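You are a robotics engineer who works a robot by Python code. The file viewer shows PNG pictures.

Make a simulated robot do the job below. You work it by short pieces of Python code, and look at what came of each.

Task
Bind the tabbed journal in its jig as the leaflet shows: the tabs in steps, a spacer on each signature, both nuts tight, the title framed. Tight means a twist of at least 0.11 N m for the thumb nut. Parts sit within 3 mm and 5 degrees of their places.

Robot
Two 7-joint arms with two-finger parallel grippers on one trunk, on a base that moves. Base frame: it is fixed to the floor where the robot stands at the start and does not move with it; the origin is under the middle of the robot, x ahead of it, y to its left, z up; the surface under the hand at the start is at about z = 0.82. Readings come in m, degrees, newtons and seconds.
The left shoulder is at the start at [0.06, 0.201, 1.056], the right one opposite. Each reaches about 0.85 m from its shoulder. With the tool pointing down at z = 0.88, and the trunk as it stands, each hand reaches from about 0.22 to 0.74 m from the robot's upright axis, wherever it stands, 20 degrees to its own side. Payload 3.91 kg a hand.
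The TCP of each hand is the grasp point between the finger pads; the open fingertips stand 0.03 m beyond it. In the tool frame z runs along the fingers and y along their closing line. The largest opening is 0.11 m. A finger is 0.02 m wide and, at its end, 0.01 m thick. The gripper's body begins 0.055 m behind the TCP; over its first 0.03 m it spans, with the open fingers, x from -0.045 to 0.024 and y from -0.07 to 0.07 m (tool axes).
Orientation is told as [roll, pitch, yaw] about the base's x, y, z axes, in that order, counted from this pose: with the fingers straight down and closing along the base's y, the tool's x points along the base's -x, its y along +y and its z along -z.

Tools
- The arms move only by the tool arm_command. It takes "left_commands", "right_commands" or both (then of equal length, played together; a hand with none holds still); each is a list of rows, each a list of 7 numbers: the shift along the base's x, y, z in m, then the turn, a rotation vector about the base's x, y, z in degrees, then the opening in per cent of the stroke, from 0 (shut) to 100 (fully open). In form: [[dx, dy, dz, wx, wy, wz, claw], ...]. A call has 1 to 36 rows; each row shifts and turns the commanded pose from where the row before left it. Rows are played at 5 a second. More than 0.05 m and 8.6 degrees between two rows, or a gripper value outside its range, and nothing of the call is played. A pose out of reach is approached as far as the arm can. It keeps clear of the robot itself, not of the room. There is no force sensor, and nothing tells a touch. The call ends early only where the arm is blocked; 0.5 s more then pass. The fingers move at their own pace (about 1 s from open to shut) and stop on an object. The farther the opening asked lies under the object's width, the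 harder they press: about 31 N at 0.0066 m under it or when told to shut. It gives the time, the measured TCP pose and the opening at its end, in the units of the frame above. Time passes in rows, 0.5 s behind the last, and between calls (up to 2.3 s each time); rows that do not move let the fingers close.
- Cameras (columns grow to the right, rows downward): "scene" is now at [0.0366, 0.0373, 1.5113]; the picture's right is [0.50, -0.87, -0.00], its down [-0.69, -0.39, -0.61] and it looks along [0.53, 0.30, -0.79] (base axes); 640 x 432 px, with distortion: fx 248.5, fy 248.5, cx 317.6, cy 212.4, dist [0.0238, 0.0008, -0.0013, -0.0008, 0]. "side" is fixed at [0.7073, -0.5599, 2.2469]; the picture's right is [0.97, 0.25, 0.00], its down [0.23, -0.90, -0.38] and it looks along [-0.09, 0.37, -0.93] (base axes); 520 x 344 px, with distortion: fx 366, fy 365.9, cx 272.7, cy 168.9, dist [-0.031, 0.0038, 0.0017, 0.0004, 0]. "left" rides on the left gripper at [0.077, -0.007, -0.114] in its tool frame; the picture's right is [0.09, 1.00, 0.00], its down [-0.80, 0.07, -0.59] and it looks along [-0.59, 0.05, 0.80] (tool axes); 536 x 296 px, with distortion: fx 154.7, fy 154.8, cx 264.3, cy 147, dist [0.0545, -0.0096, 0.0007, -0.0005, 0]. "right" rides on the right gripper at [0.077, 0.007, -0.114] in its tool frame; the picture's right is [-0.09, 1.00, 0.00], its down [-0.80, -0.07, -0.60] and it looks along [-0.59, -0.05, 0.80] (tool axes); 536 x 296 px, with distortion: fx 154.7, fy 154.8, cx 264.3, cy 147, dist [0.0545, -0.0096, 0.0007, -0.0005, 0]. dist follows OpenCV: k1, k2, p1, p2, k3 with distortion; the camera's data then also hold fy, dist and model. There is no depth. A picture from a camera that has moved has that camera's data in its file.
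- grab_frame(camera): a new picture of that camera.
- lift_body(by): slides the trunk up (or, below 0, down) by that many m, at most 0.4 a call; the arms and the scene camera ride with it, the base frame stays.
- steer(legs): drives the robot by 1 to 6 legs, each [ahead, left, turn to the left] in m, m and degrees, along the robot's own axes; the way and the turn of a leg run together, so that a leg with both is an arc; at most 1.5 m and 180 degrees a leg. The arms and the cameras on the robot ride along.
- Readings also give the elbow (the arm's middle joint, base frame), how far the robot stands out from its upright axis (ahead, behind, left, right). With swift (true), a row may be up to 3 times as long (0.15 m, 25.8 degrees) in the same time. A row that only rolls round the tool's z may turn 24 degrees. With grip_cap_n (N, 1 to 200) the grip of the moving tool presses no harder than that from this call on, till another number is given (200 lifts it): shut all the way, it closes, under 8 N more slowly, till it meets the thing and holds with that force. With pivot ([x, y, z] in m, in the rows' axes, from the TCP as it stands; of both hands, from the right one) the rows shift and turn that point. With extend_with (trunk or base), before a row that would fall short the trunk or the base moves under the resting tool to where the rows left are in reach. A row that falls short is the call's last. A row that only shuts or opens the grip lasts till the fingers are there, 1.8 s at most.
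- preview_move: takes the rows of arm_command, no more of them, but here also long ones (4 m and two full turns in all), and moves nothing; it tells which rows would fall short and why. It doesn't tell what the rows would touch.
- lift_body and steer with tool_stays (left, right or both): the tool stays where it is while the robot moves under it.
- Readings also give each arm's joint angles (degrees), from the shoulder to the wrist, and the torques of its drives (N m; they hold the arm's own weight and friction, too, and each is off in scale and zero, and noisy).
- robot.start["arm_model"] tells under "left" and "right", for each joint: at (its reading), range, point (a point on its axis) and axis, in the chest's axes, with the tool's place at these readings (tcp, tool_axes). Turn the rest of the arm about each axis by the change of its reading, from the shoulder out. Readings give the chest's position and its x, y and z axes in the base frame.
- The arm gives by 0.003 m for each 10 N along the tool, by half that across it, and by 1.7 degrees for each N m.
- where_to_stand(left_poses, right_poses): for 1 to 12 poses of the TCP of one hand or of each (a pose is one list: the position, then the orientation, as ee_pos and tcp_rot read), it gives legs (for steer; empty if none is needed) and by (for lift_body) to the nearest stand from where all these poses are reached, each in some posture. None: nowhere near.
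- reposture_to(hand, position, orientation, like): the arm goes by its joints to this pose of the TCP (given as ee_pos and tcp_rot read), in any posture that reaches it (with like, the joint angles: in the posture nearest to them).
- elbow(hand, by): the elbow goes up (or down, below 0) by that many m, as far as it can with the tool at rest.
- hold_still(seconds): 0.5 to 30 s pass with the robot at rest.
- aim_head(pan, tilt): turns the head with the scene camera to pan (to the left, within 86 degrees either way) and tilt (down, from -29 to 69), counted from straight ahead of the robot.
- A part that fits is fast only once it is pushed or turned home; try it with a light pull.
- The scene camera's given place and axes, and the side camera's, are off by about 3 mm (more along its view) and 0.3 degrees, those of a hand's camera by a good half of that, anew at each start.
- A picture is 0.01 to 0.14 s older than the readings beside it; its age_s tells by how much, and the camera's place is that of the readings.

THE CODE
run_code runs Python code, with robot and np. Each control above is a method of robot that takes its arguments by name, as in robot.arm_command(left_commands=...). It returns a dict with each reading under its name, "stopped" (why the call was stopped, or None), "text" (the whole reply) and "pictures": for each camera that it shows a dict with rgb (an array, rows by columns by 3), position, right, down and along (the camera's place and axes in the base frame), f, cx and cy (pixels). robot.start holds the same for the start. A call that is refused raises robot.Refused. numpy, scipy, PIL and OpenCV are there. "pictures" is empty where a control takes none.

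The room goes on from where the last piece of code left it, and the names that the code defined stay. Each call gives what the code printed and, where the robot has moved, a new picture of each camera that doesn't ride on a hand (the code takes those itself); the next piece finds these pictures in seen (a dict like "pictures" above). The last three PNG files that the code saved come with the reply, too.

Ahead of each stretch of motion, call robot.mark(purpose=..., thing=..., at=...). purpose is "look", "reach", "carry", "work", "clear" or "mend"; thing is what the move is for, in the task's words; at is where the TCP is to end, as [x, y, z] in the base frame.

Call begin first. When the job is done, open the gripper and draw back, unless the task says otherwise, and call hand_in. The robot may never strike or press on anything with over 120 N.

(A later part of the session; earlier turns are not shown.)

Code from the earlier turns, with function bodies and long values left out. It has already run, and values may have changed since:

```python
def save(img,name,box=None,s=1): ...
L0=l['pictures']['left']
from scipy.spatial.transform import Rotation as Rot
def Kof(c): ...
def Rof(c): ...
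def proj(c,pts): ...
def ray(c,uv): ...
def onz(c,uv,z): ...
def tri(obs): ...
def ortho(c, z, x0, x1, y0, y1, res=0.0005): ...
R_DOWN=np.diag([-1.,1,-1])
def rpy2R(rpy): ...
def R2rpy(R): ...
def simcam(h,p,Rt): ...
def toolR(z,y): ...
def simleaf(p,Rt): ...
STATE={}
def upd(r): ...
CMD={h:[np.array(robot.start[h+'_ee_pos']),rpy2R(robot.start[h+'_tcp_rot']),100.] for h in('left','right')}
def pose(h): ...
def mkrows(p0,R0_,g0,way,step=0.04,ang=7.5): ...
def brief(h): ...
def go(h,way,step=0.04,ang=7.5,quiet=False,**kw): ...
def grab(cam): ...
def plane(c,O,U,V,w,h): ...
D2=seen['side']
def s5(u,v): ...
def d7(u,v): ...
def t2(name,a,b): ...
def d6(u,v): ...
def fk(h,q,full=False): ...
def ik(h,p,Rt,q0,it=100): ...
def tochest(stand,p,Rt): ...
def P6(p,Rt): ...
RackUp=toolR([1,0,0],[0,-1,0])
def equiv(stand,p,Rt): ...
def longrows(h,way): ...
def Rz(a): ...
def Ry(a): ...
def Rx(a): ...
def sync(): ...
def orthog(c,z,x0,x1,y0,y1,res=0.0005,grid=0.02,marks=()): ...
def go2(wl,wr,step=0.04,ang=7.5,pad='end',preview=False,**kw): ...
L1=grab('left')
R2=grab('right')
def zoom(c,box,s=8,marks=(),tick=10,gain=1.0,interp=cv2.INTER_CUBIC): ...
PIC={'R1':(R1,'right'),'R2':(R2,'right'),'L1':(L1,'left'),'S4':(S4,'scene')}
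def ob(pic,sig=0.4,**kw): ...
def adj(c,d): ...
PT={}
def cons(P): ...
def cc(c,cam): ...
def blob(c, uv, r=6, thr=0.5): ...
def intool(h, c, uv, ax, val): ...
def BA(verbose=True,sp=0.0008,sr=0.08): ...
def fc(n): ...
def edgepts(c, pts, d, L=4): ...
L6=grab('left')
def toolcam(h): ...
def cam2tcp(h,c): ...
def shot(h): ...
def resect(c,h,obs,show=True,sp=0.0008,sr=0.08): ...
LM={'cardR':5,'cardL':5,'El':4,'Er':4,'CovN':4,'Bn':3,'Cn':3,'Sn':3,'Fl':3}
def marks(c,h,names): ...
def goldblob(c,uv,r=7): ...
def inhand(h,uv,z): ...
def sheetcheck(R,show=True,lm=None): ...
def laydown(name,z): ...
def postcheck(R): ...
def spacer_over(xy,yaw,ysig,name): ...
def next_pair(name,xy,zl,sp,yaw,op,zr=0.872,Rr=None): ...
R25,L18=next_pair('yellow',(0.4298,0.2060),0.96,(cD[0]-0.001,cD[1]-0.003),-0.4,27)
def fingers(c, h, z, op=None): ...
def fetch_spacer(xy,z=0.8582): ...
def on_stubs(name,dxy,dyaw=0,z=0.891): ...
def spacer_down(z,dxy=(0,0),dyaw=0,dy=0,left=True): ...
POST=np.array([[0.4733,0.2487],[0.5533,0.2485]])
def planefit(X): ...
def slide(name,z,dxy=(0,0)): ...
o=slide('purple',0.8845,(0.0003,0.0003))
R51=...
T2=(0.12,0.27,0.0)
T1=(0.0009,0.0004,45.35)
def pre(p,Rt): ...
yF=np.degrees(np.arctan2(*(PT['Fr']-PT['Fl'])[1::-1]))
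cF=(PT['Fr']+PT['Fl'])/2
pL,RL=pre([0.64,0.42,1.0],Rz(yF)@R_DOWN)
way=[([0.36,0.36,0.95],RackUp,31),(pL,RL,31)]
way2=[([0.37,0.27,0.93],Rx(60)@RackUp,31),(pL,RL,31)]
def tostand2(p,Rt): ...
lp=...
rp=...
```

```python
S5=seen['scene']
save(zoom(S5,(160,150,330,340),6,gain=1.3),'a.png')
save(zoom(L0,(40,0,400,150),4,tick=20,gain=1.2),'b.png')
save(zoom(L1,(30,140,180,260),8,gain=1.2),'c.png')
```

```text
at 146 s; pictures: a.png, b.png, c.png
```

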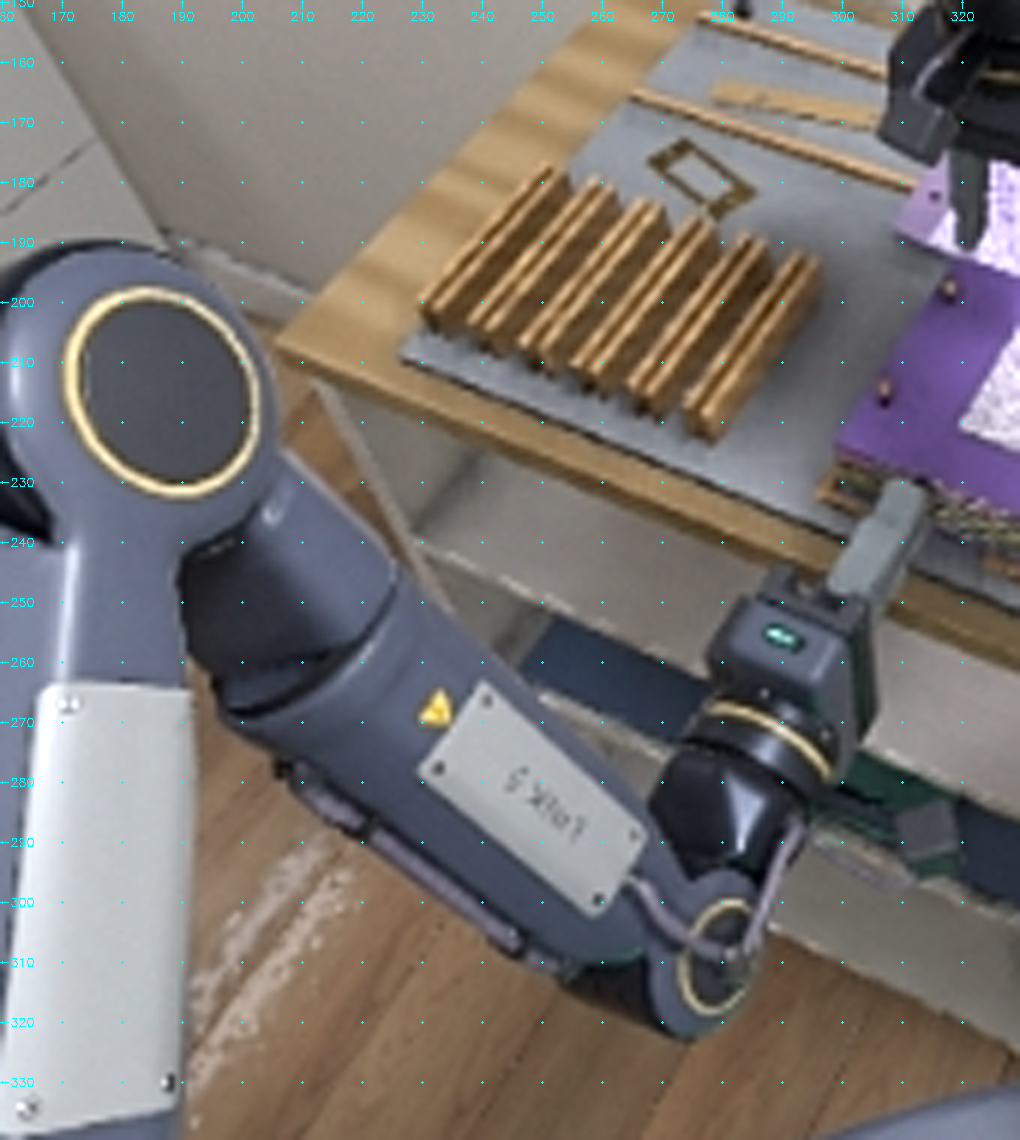

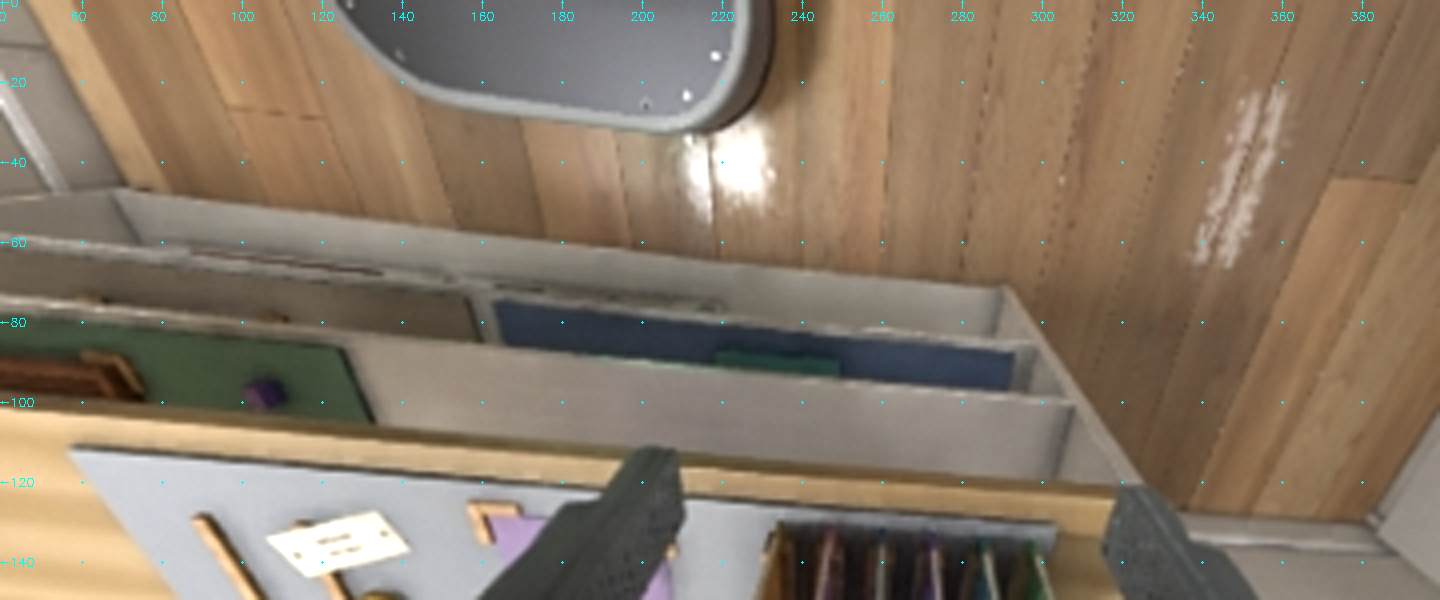

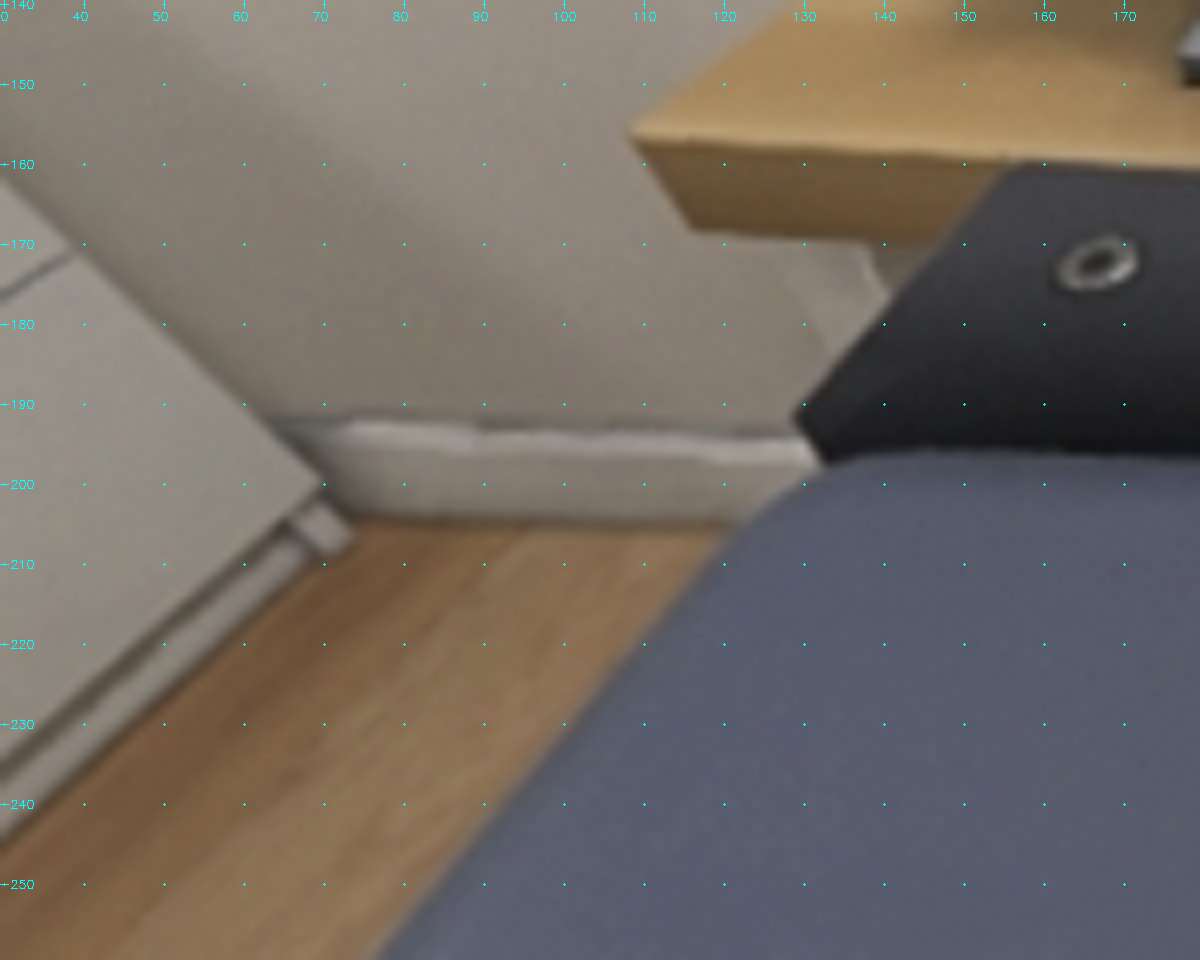

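```python
l0=cc(L0,'left');l1=fc('L1');s5_=cc(S5,'scene')
print('skirting',onz(l0,[(340,128),(378,129.7)],0),onz(l1,[(80,204.3),(115,205.7)],0))
print('cabinet floor line',onz(l0,[(292,70.7),(180,60.3),(100,50)],0),onz(s5_,[(290,305),(328,322.5)],0))
print('shelf corner',tri([(l0,(305.5,99.5)),(s5_,(228.5,240))]),tri([(l0,(323,122)),(s5_,(206,207.5)),(l1,(108.3,156))]))
print('base',tri([(l0,(200.8,25.4)),(D2,d6(781,704))]),tri([(l0,(139,12.7)),(D2,d6(676,1011))]))
for z in(0.25,0.3,0.35): print(onz(l0,[(180,31),(205,32.8),(160,27.5),(228,5)],z))
```

```text
skirting [[0.827  1.1401 0.    ]
 [0.817  1.4728 0.    ]] [[0.8262 1.472  0.    ]
 [0.8231 1.276  0.    ]]
cabinet floor line [[ 0.4074  0.6274  0.    ]
 [ 0.4174 -0.1408  0.    ]
 [ 0.4148 -0.6261  0.    ]] [[0.4184 0.3679 0.    ]
 [0.4259 0.1231 0.    ]]
shelf corner (array([0.3972, 0.5917, 0.6107]), [0.0012, 0.0012]) (array([0.3734, 0.5866, 0.8471]), [0.0055, 0.0052, 0.0069])
base (array([0.2155, 0.1349, 0.3324]), [0.0031, 0.0031]) (array([ 0.199 , -0.1564,  0.26  ]), [0.0004, 0.0004])
[[ 0.246   0.0044  0.25  ]
 [ 0.24    0.1232  0.25  ]
 [ 0.243  -0.0862  0.25  ]
 [ 0.13    0.2415  0.25  ]]
[[ 0.2435  0.0255  0.3   ]
 [ 0.2378  0.1381  0.3   ]
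 [ 0.2407 -0.0604  0.3   ]
 [ 0.1335  0.2503  0.3   ]]
[[ 0.2411  0.0466  0.35  ]
 [ 0.2357  0.1531  0.35  ]
 [ 0.2385 -0.0346  0.35  ]
 [ 0.1371  0.2591  0.35  ]]
at 146 s; pictures: none, as the robot has not moved
```

```python
T2=(0.11,0.27,0.0)
pL,RL=pre([0.64,0.42,1.0],Rz(yF)@R_DOWN)
robot.mark(purpose='reach',thing='spacer',at=[0.64,0.42,1.0])
way=[([0.37,0.27,0.93],Rx(60)@RackUp,31),(pL,RL,31)]
print(robot.preview_move(left_commands=mkrows(*CMD['left'],way)[0])['text'])
r=go('left',way)
assert not r['stopped']
r=upd(robot.steer(legs=[[0,0,-45.35],[0.109,0.27,0]])); print(r['text'])
sync()
r=upd(robot.aim_head(pan=0,tilt=55)); sync()
L33=shot('left');R52=shot('right')
save(L33,'a.png',s=2.5);save(R52,'b.png',s=2.5)
```

```text
every row is in reach
left [0.2682 0.4868 1.003 ] rot [-0.3, -0.1, -33.9] op 0.034 q [-28.1, 39.6, -26.1, 79.8, -3.9, 66.2, -70.5] tq [-4.15, -10.72, 0.11, -5.27, -0.01, -0.05, -0.03] err mm [1.5 3.9 3. ] deg [-0.3   0.08  0.09] t 151.6
clock: 155.5
left_ee_pos: [0.6465, 0.4217, 1.0024]
left_tcp_rot: [-0.3, -0.2, -79.3]
left_opening: 0.034
left_joint angles: [-28.2, 39.5, -26.1, 79.9, -3.9, 66.2, -70.4]
left_joint torques: [-4.89, -11.07, 0.98, -5.28, 0.05, -0.03, -0.02]
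left_elbow: [0.3592, 0.4655, 1.336]
right_ee_pos: [0.651, 0.0317, 0.9658]
right_tcp_rot: [-0.2, -0.4, -45.2]
right_opening: 0.0287
right_joint angles: [-3.0, 36.8, -3.8, 81.7, -20.4, 62.7, 54.6]
right_joint torques: [-4.03, -15.46, 1.61, -5.47, -0.01, -0.04, -0.04]
right_elbow: [0.3732, -0.0131, 1.3149]
trunk travel left (down, up): [-0.5, 0.09]
robot x, y, heading: [0.1103, 0.2694, -0.1]
stands out: [0.597, 0.287, 0.298, 0.344]
chest position: [0.1149, 0.2733, 1.0564]
chest axes: [[1.0, -0.0029, -0.0035], [0.0029, 1.0, -0.0024], [0.0035, 0.0024, 1.0]]
head pan, tilt: [-19.9, 51.9]
at 157 s; pictures: scene, side, a.png, b.png
```

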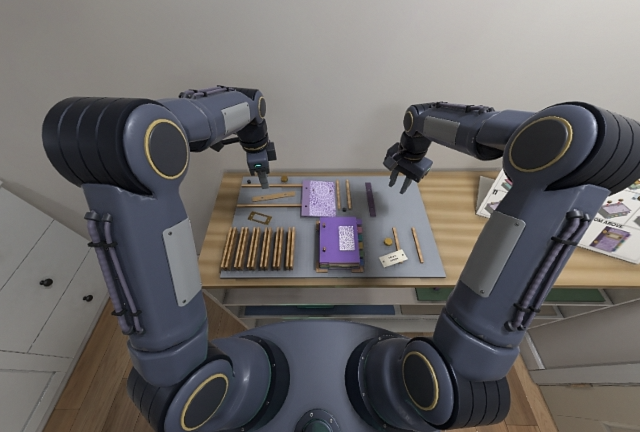

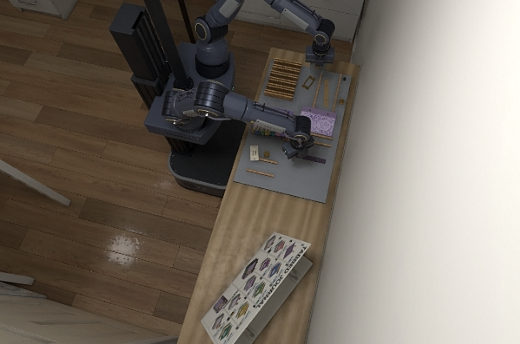

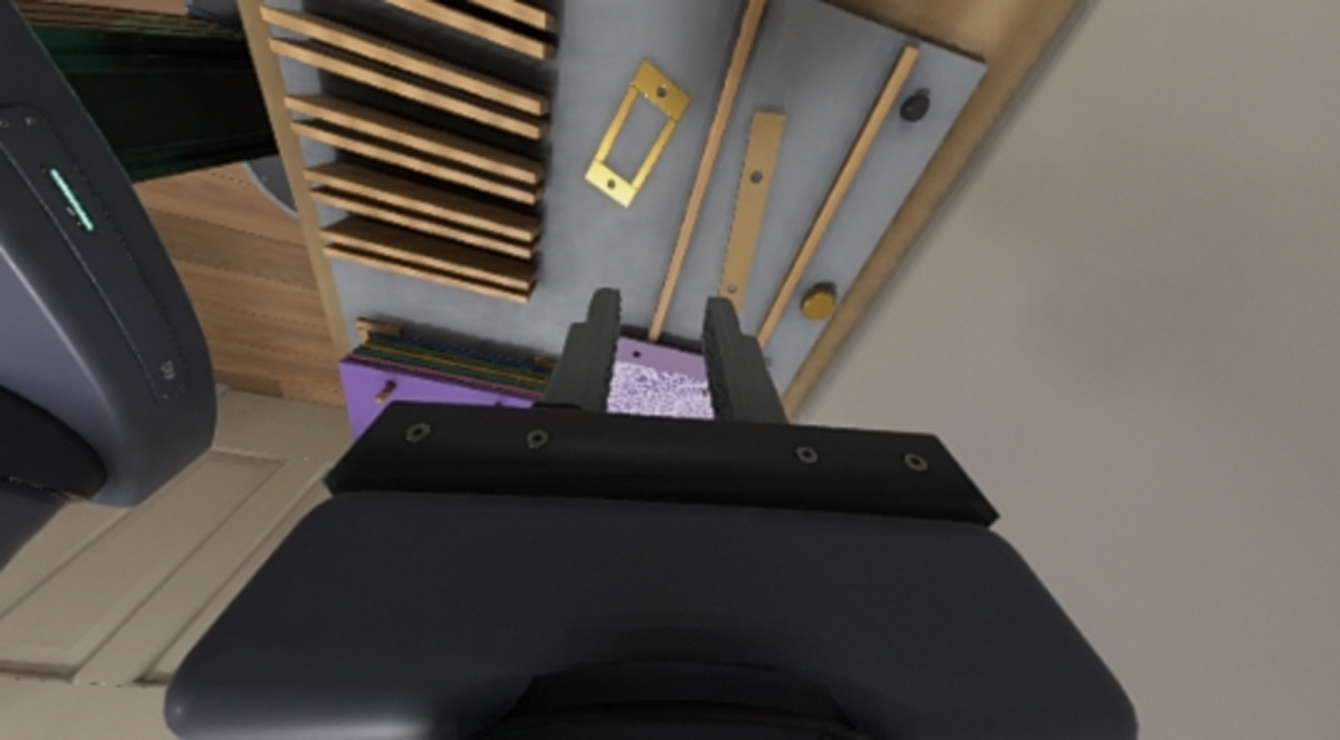

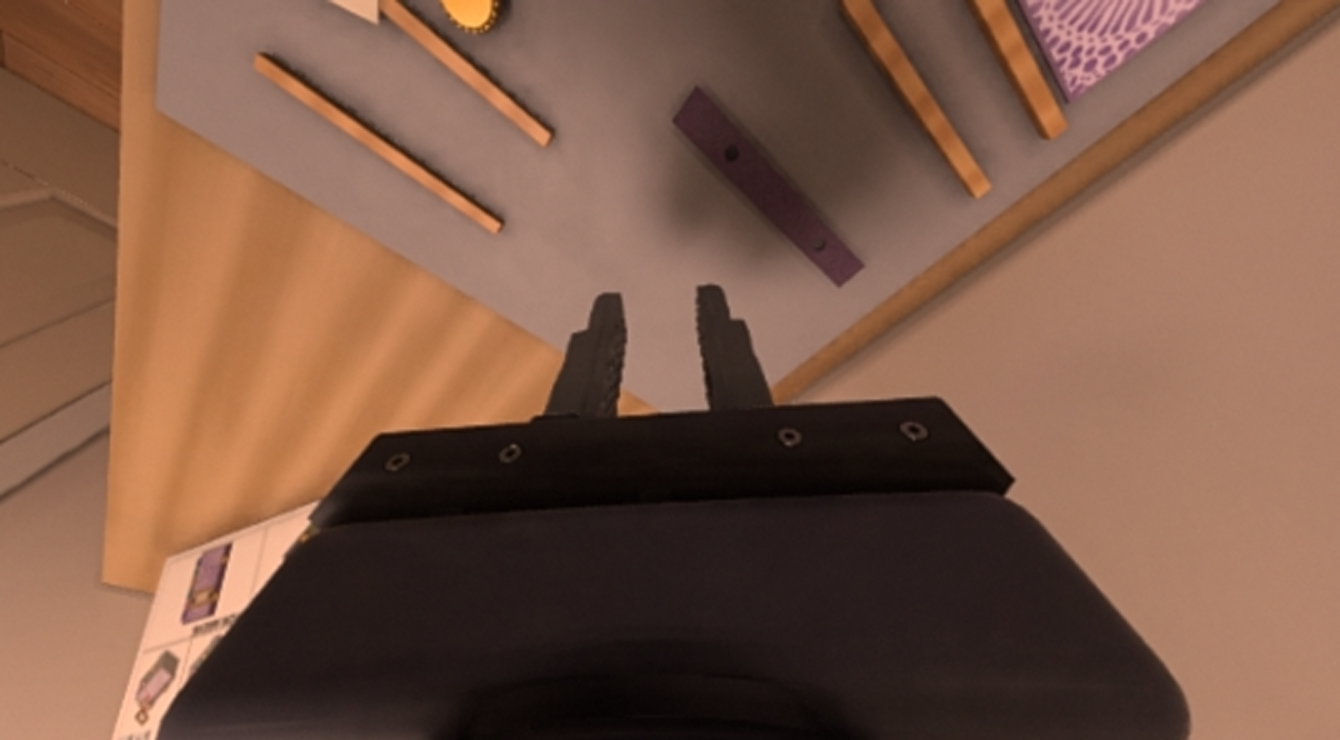

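```python
S6=seen['scene']
save(zoom(L33,(225,10,385,170),8,gain=1.2),'a.png')
save(zoom(S6,(230,165,430,280),7,gain=1.2),'b.png')
save(np.hstack([zoom(R25,(335,90,385,160),10,gain=1.2),zoom(R2,(455,80,536,150),10,gain=1.2)]),'c.png')
```

```text
at 157 s; pictures: a.png, b.png, c.png
```

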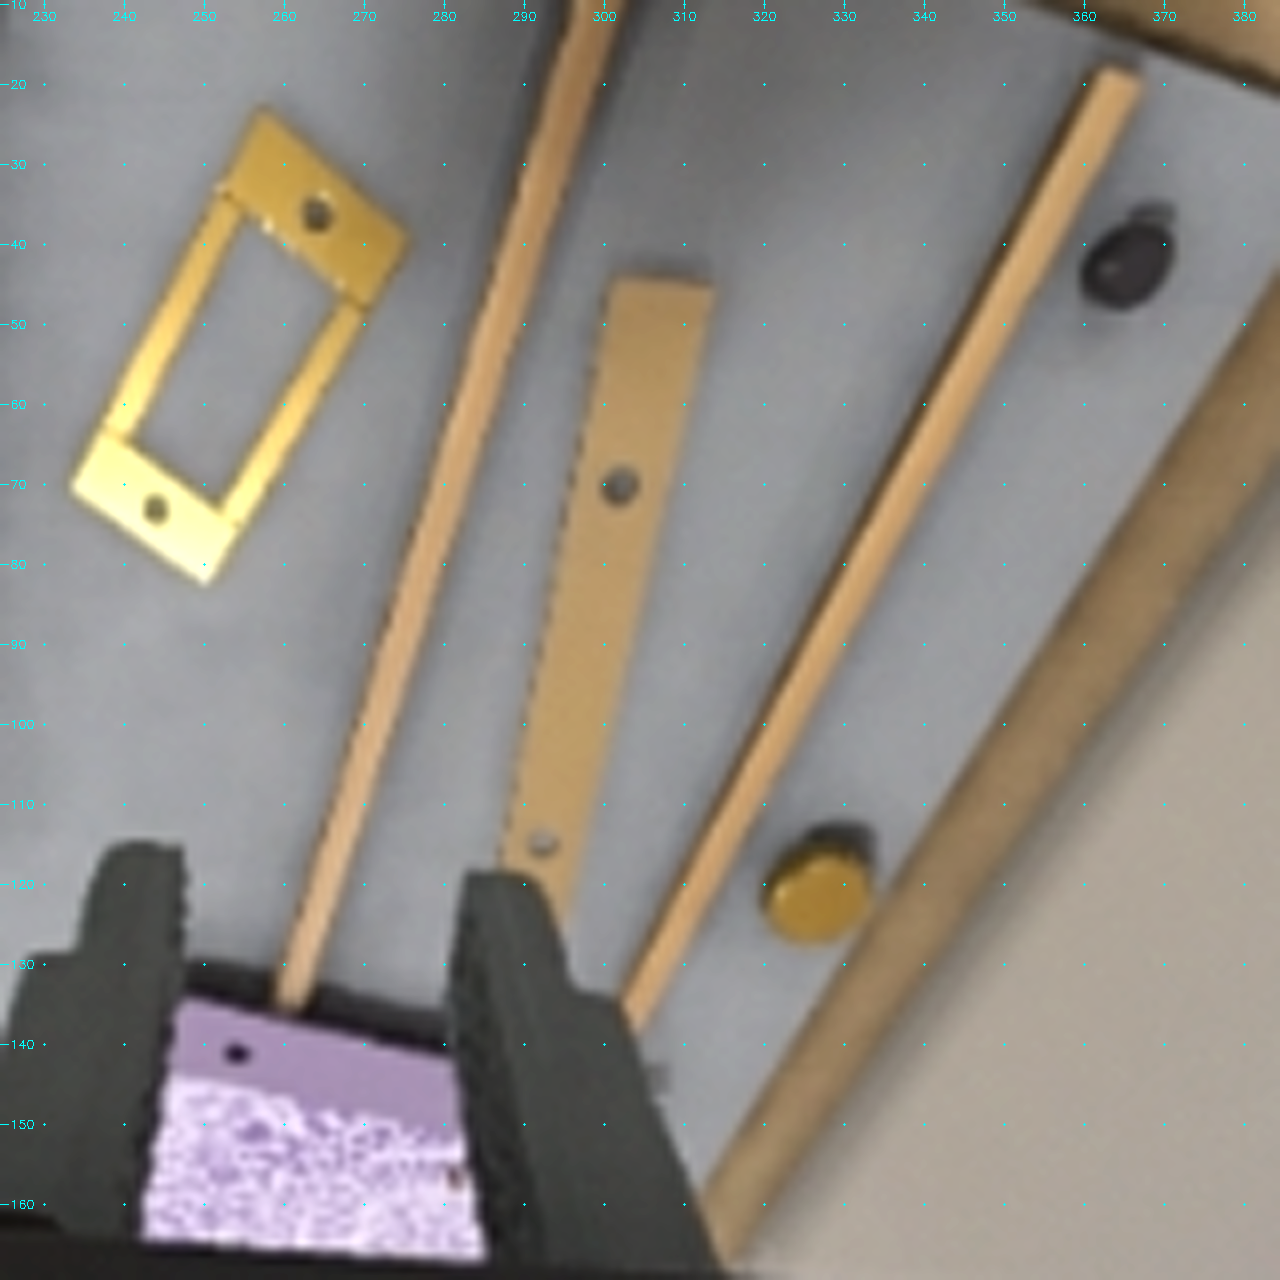

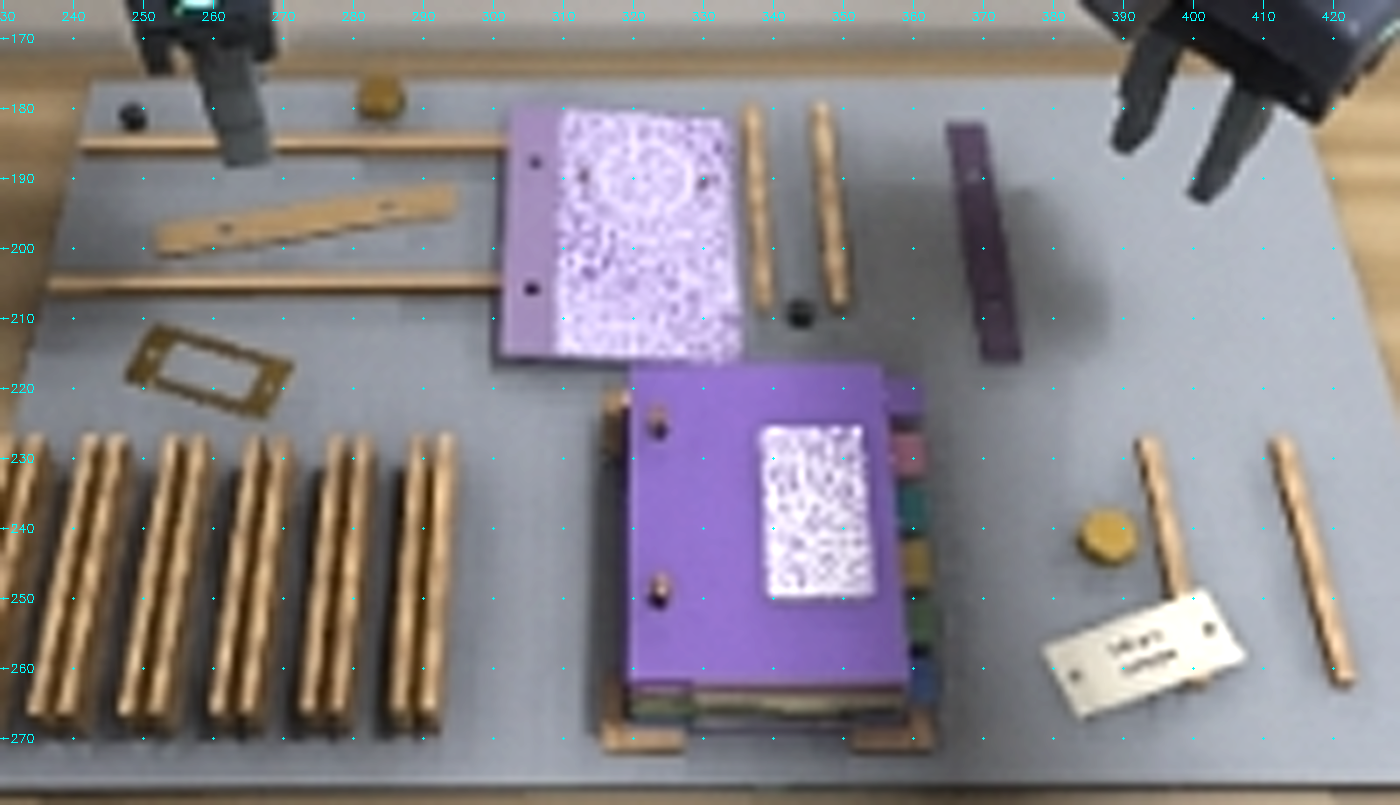

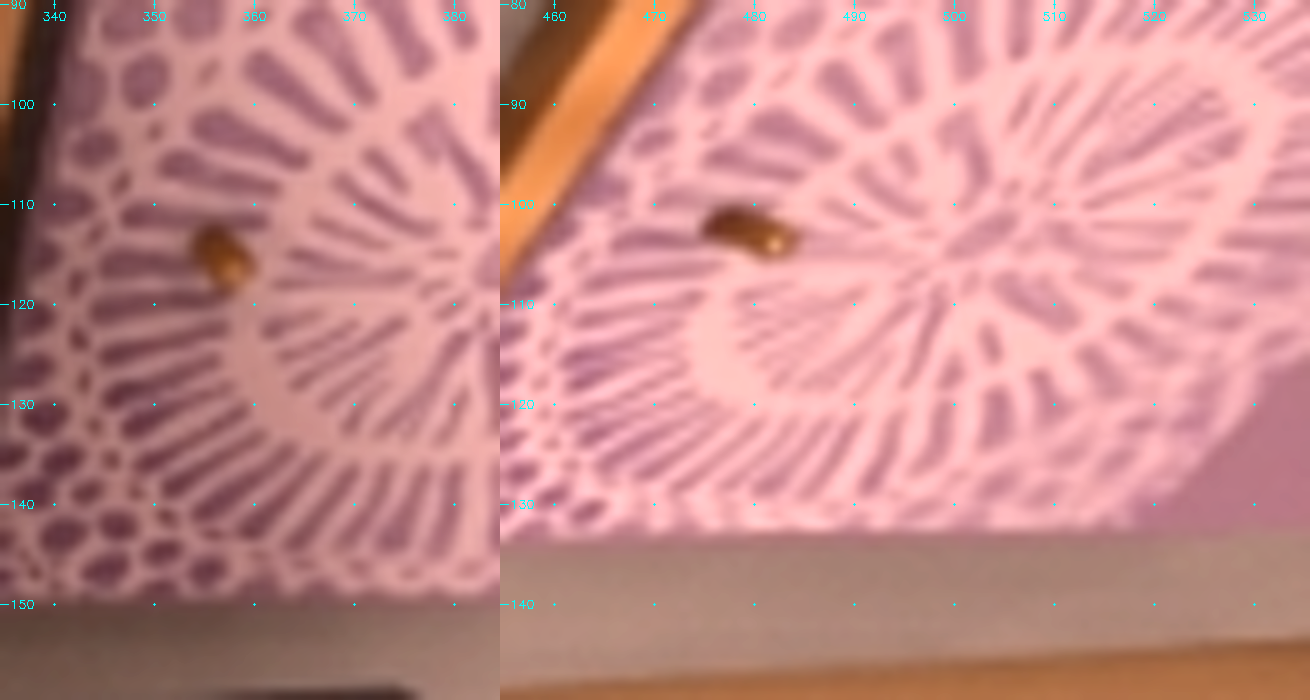

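```python
PIC.update({'L33':(L33,'left'),'S6':(S6,'scene'),'R25':(R25,'right'),'L6':(L6,'left'),'R51':(R51,'right'),'R52':(R52,'right')})
ob('L33',0.3,Fl=(302,70.2),Fr=(292.2,114.8),CovN=(254.1,141.2),frL=(264.1,36.4),frR=(243.9,73.2))
ob('L33',0.5,fA=(257.2,22.4),fB=(276,39.3),fC=(250.3,82.8),fD=(233.2,70.5),nutL=(326.9,122.3),capL=(366.2,43.3),stLm=(281.3,156.5))
ob('S6',0.5,Fl=(261.9,197.1),Fr=(284.9,194),CovN=(305.6,205.7),CovF=(306.1,187.7),frL=(251.3,215.2),frR=(268.3,219.7),fA=(247.3,218.5),fB=(252,210.5),fC=(271.8,216.5),fD=(267.3,224.5),nutL=(283.7,177.7),capL=(248.4,180.7),stLm=(312.8,189.6),stRm=(330,190.6),
   cardL=(383.2,261.1),cardR=(402.2,254.4),nutR=(388,240.8),Sn=(371.6,207.9),Sf=(368.5,189.6),covNL=(300.8,215.2),covFL=(302.6,179.5),covFR=(334.5,181.7),capR=(344,208.8))
ob('R25',0.4,stRb=(355.7,113.8),stRt=(358.3,117.3),stRm=(357,115.6),covFR=(332.5,149.5),capR=(321.5,20))
ob('R25',0.3,**{k:b for k,b,d in marks(R25,'right',['Dn','Df','Cn','Cf'])})
ob('R2',0.5,stRb=(477,102.3),stRt=(483,103.8),stRm=(480,103),covFR=(441,133.5))
ob('L6',0.4,stRm=(290,81.5),stLm=(283.3,104.2),covNR=(302.6,87),capR=(299.8,67.2),pfb=(303.5,123.5),pnb=(316,152.2))
ob('R51',0.3,**{k:b for k,b,d in marks(R51,'right',LM)})
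ob('R51',0.6,fA=(439.5,112.5),fB=(423.8,129.5),fC=(385,120.5),fD=(400,103))
ob('R52',0.4,Sn=blob(R52,(292.4,60.7),6)[0],covFR=(427,40))
BA()
for k in('Fl','Fr','CovN','CovF','covNL','covNR','covFL','covFR','stRb','stRt','stRm','stLm','frL','frR','fA','fB','fC','fD','nutL','capL','capR','nutR','Sn','Sf'): print(k,PT[k])
print(planefit([PT[k] for k in('CovN','CovF','covNL','covNR','covFL','covFR','stRb')]))
```

```text
R1 rms 0.2 [0.1 1.  0.7] [ 0.02 -0.02 -0.13] []
R2 rms 0.13 [0.4 1.3 0.3] [ 0.06 -0.02 -0.  ] []
L1 rms 0.21 [ 0.   0.1 -0.1] [ 0.01 -0.01 -0.02] []
S4 rms 0.21 [ 0.1 -0.   0.1] [ 0.01 -0.   -0.01] []
R3 rms 0.08 [-0.7  0.1 -1. ] [0.01 0.01 0.01] []
L2 rms 0.17 [-0.2  0.1  0.2] [0.01 0.02 0.01] []
R6 rms 0.32 [0.5 0.1 0.1] [ 0.04 -0.03  0.06] [('pft', [-0.0, -1.2])]
R11 rms 0.15 [ 0.4  0.5 -0.3] [-0.   -0.03  0.01] []
R15 rms 0.19 [-0.2 -0.4 -0.5] [-0.03  0.01  0.01] []
R38 rms 0.1 [-0.1 -0.4 -0.1] [-0.01  0.03  0.02] []
R40 rms 0.12 [-0.  -0.1 -0.1] [-0.01 -0.02  0.01] []
R41 rms 0.19 [ 0.4 -0.7  0.8] [-0.02  0.05 -0.03] []
L33 rms 0.12 [-0.  -0.1 -0.3] [-0.01 -0.   -0.  ] []
S6 rms 0.17 [ 0.  -0.2 -0.2] [-0.02  0.    0.02] []
R25 rms 0.26 [-1.  -0.4  0.7] [-0.    0.03 -0.01] [('covFR', [-1.0, -0.0])]
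L6 rms 0.12 [ 0.2 -0.1 -0. ] [-0.01 -0.01 -0.  ] []
R51 rms 0.2 [ 0.4 -0.3  0.5] [-0.01 -0.01  0.02] []
R52 rms 0.38 [-0.3  0.1 -1. ] [-0.02 -0.04  0.03] []
{'left': array([-0.0001, -0.0002, -0.0006,  0.0555, -0.0035, -0.0719]), 'right': array([-0.    ,  0.0017,  0.0004,  0.0824, -0.0387,  0.081 ]), 'scene': array([ 0.0025, -0.0032, -0.0007, -0.1596,  0.0626,  0.0548]), 'side': array([ 0., -0., -0., -0., -0.,  0.])}
Fl [0.6993 0.4598 0.8329]
Fr [0.714  0.3812 0.8329]
CovN [0.6547 0.3064 0.8435]
CovF [0.7347 0.307  0.8431]
covNL [0.6178 0.321  0.843 ]
covNR [0.6176 0.206  0.8328]
Traceback (most recent call last):
  File "code76", line 15, in <module>
    for k in('Fl','Fr','CovN','CovF','covNL','covNR','covFL','covFR','stRb','stRt','stRm','stLm','frL','frR','fA','fB','fC','fD','nutL','capL','capR','nutR','Sn','Sf'): print(k,PT[k])
                                                                                                                                                                                 ~~^^^
KeyError: 'covFL'
at 157 s; pictures: none, as the robot has not moved
```

```python
for k in('covFR','stRb','stRt','stRm','stLm','frL','frR','fA','fB','fC','fD','nutL','capL','capR','nutR','Sn','Sf','pnt','pft','pnb','An'): print(k,PT[k])
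cV,nV=planefit([PT[k] for k in('CovN','CovF','covNL','covNR','covFR','stRb')]); print(cV,nV,np.linalg.norm(PT['stRm']-PT['stLm']))
```

```text
covFR [0.769  0.2063 0.8363]
stRb [0.7251 0.2232 0.8356]
stRt [0.7248 0.2221 0.8432]
stRm [0.7251 0.223  0.8391]
stLm [0.725  0.2828 0.8452]
frL [0.6264 0.4855 0.8307]
frR [0.607  0.4286 0.8313]
fA [0.6129 0.4978 0.8309]
fB [0.6438 0.4872 0.8336]
fC [0.6203 0.4172 0.832 ]
fD [0.5893 0.428  0.8324]
nutL [0.7812 0.3894 0.8443]
capL [0.774  0.5172 0.8368]
capR [0.6468 0.1779 0.8392]
nutR [0.5219 0.0523 0.8442]
Sn [0.6554 0.0844 0.8317]
Sf [0.7356 0.085  0.8317]
pnt [0.4751 0.249  0.8959]
pft [0.555  0.2489 0.8959]
pnb [0.4751 0.249  0.8327]
An [ 0.6784 -0.04    0.8329]
[0.6865 0.2617 0.839 ] [-0.016  -0.0875  0.996 ] 0.06016212505901315
at 157 s; pictures: none, as the robot has not moved
```

```python
yF=np.degrees(np.arctan2(*(PT['Fr']-PT['Fl'])[1::-1])); cF=(PT['Fr']+PT['Fl'])/2; print(cF,yF)
robot.mark(purpose='reach',thing='spacer',at=[float(cF[0]),float(cF[1]),0.8585])
r=go('left',[([cF[0]-0.004,cF[1],0.91],Rz(yF)@R_DOWN,31,4),([cF[0],cF[1],0.872],None,31,3)])
L34=shot('left')
m=marks(L34,'left',['Fl','Fr','frL','frR']); c=resect(L34,'left',[(PT[k],b) for k,b,d in m]); print(m)
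p,Rt=cam2tcp('left',c); print(p,R2rpy(Rt),'holes in tool',(np.array([PT['Fl'],PT['Fr']])-p)@Rt)
save(zoom(L34,(150,0,400,170),6,gain=1.2),'a.png')
```

```text
[0.7066 0.4205 0.8329] -79.43273545747188
left [0.707  0.4203 0.871 ] rot [-0.2, 0.1, -79.2] op 0.034 q [-17.4, 58.5, -22.0, 69.2, -1.5, 56.2, -73.0] tq [-5.07, -15.21, -0.15, -4.63, -0.05, -0.13, -0.05] err mm [ 0.4 -0.2 -1. ] deg [0.06 0.22 0.23] t 159.1
resect 4 [-0.3  0.1  0.4] [0.01 0.03 0.  ] res [0.2 0.3 0.4 0.4]
[('Fl', array([267.9652,  81.4044]), np.float64(8.257666206234923)), ('Fr', array([261.5523, 149.5514]), np.float64(5.150322693642528)), ('frL', array([184.0182,  15.5032]), np.float64(8.319538230118827)), ('frR', array([164.9218,  84.8304]), np.float64(6.4079618692458675))]
[0.7071 0.4202 0.8711] [ -0.2156   0.0924 -79.3632] holes in tool [[ 0.0403 -0.0002  0.0382]
 [-0.0396 -0.0003  0.0381]]
at 159 s; pictures: scene, side, a.png
```

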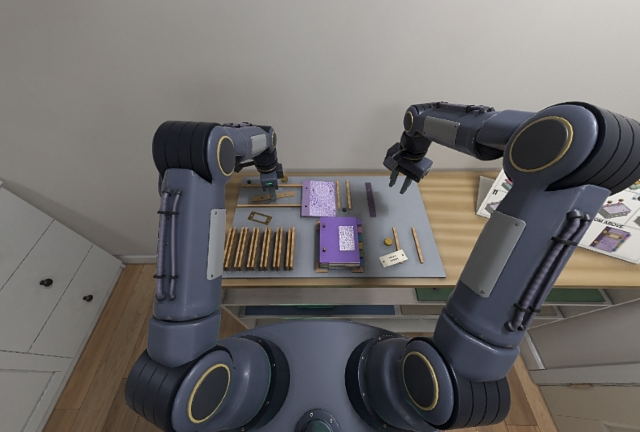

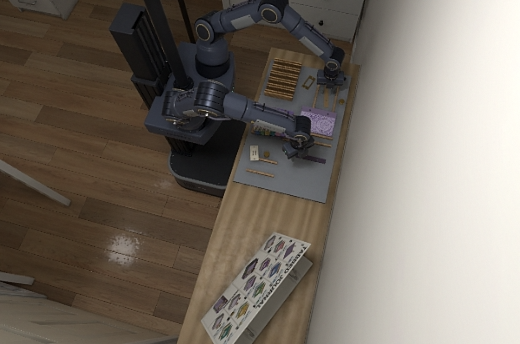

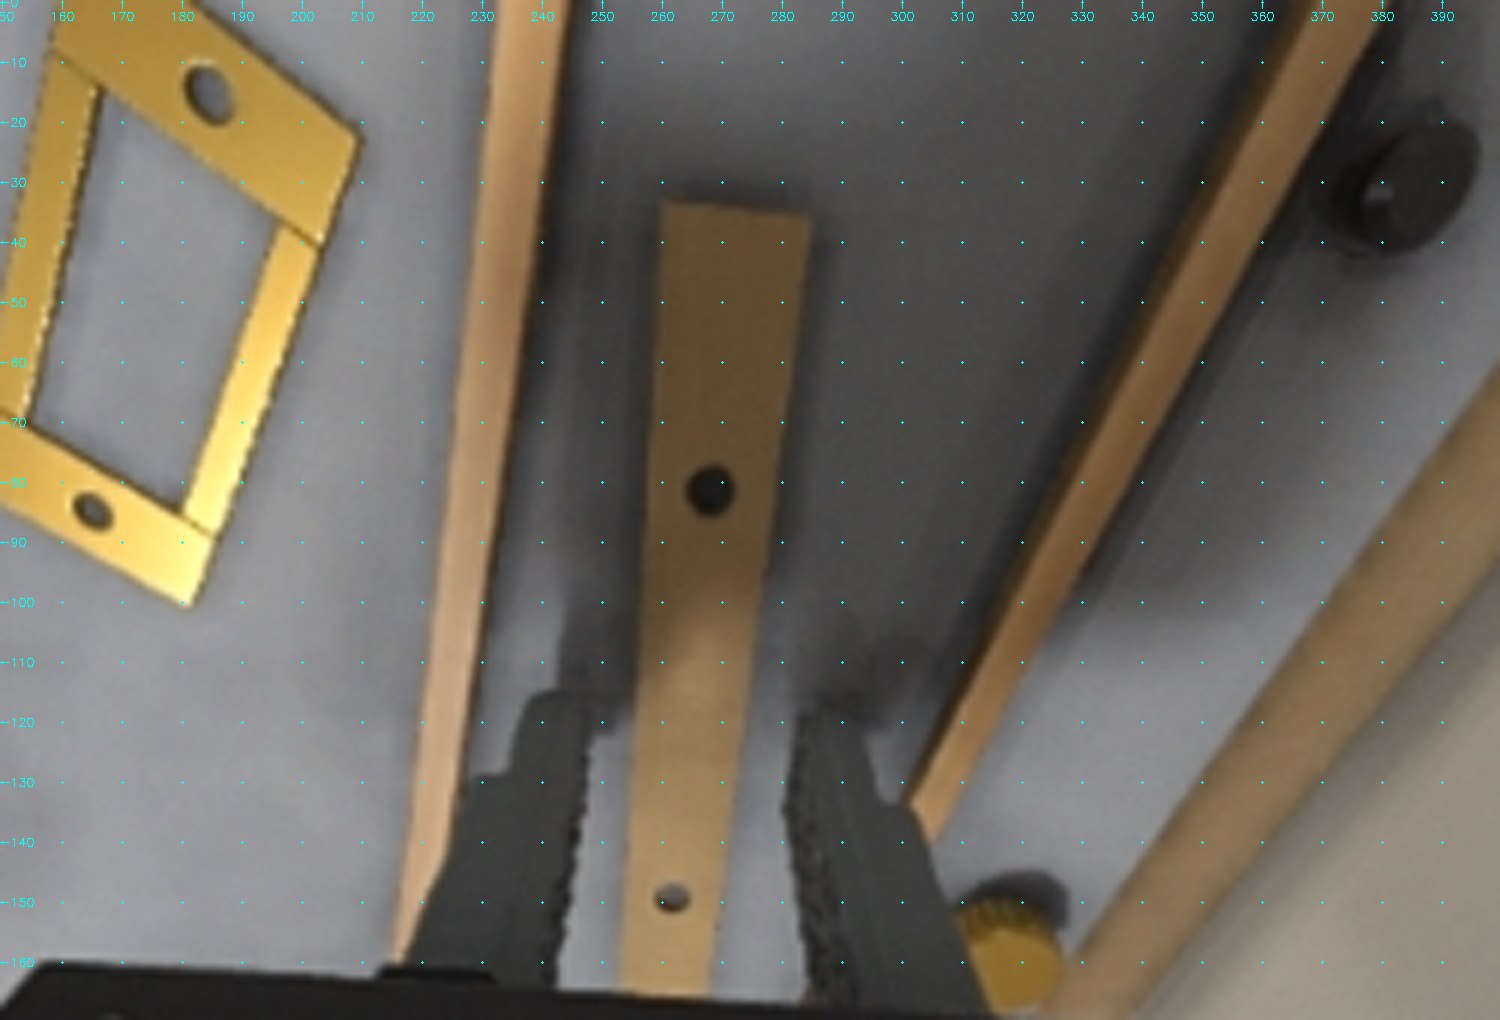

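```python
PIC['L34']=(L34,'left'); ob('L34',0.25,**{k:b for k,b,d in m}); ob('L34',0.4,fB=(210.3,22.5),fC=(182,100.6),nutL=(318.7,161),capL=(387.5,30.5))
p=CMD['left'][0]
go('left',[([p[0],p[1],0.8593],None,None,3),(None,None,0)])
L35=shot('left'); hn=blob(L35,(268.7,84.5),7);hf=blob(L35,(262,155.4),5); print(hn,hf)
assert 0.0165<STATE['left_opening']<0.021
robot.mark(purpose='carry',thing='spacer',at=[0.55,0.28,0.955])
go('left',[([p[0],p[1],0.885],None,0,2),([0.66,0.38,0.95],Rz(-55)@R_DOWN,0),([0.55,0.28,0.955],R_DOWN,0)])
L36=shot('left')
save(zoom(L36,(150,0,400,170),6,gain=1.2,marks=proj(cc(L36,'left'),[PT['pnt'],PT['pft']])),'a.png')
```

```text
left [0.706  0.4211 0.86  ] rot [0.2, 0.0, -79.3] op 0.0188 q [-17.0, 59.5, -21.8, 69.6, -1.6, 54.4, -73.0] tq [-4.73, -14.97, 0.07, -5.0, 0.02, 0.01, -0.08] err mm [-0.6  0.6  0.7] deg [ 0.04 -0.2   0.13] t 160.7
(array([268.2439,  84.1396]), np.float64(8.541879153110932)) (array([261.4031, 155.1318]), np.float64(5.302581756047537))
left [0.5494 0.2802 0.9536] rot [0.1, -0.1, -0.2] op 0.0188 q [-59.3, 48.5, -43.7, 96.5, 15.8, 54.3, 14.1] tq [-2.54, -10.45, -1.84, -4.91, 0.02, 0.01, -0.1] err mm [-0.6  0.2 -1.4] deg [ 0.1 -0.1 -0.2] t 164.1
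at 164 s; pictures: scene, side, a.png
```

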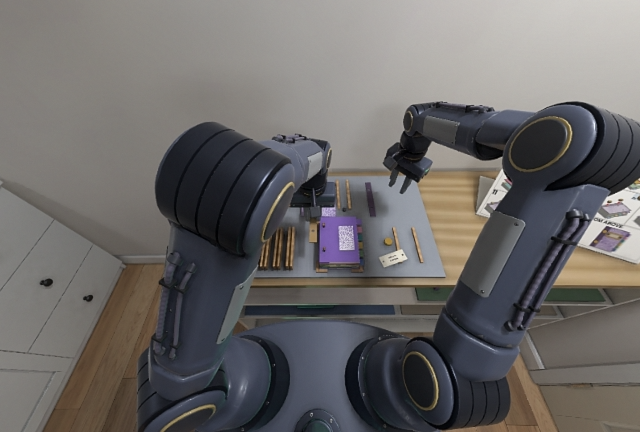

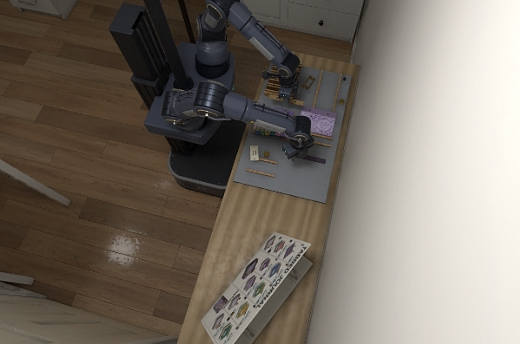

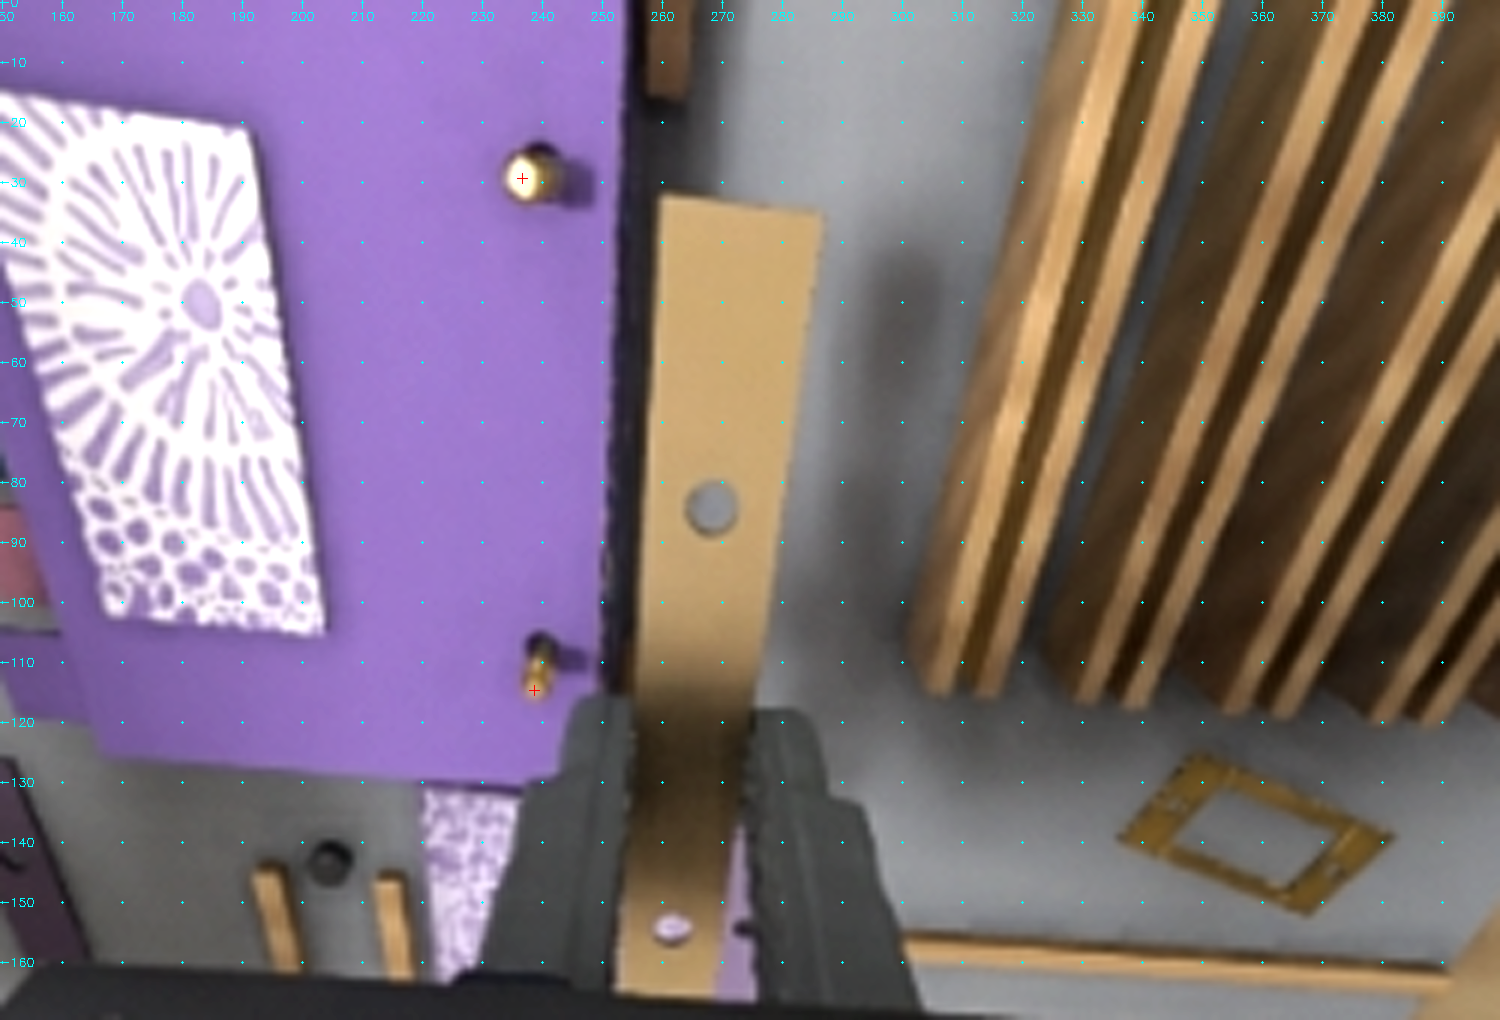

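```python
for z in(0.0255,0.0265,0.0275):
    H=inhand('left',[(268.25,84.2),(261.5,154.9)],z); print(H,np.linalg.norm(H[0]-H[1]))
c=resect(L36,'left',[(PT['pnt'],(236.8,29.1)),(PT['pft'],(238.9,114.6),0.5)]); p,Rt=cam2tcp('left',c); print(p,R2rpy(Rt),CMD['left'][0])
H=inhand('left',[(268.25,84.2),(261.5,154.9)],0.0265)
hw=p+H@Rt.T; yaw=np.degrees(np.arctan2(*(PT['pft']-PT['pnt'])[1::-1])-np.arctan2(*(hw[1]-hw[0])[1::-1])); print(yaw)
tgt=CMD['left'][0]+((PT['pnt']+PT['pft'])/2-hw.mean(0)); print(tgt)
robot.mark(purpose='carry',thing='spacer',at=[float(tgt[0]),float(tgt[1]),0.908])
go('left',[([tgt[0],tgt[1],0.942],Rz(yaw)@R_DOWN,0,4),([tgt[0],tgt[1],tgt[2]+0.007],None,0,3)])
L37=shot('left')
save(np.hstack([zoom(L37,(259,75,277,93),30,tick=2,gain=1.3),zoom(L37,(253,146,271,164),30,tick=2,gain=1.3)]),'a.png')
t=toolcam('left'); print('expect',proj(t,[H[0]+[0,0,0.007],H[1]+[0,0,0.007]]))
```

```text
[[ 0.0411 -0.0004  0.0255]
 [-0.0381  0.      0.0255]] 0.07917884253390309
[[ 0.0408 -0.0003  0.0265]
 [-0.0389  0.0001  0.0265]] 0.07974486736827903
[[ 0.0406 -0.0003  0.0275]
 [-0.0397  0.0001  0.0275]] 0.08031089220265497
resect 2 [-0.2 -0.   0.1] [ 0.    0.01 -0.  ] res [0.  0.2]
[0.5501 0.2794 0.9543] [ 0.0407 -0.0542 -0.2503] [0.55  0.28  0.955]
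-0.0627224843489809
[0.5159 0.2496 0.9231]
left [0.5152 0.2504 0.9302] rot [0.1, -0.1, -0.3] op 0.0188 q [-63.5, 50.6, -41.2, 100.9, 17.8, 49.4, 18.2] tq [-2.48, -10.25, -2.16, -4.06, 0.11, -0.12, -0.08] err mm [-0.7  0.8  0.1] deg [ 0.1  -0.1  -0.24] t 165.7
expect [[268.087   82.0351]
 [261.5794 151.2237]]
at 166 s; pictures: scene, side, a.png
```

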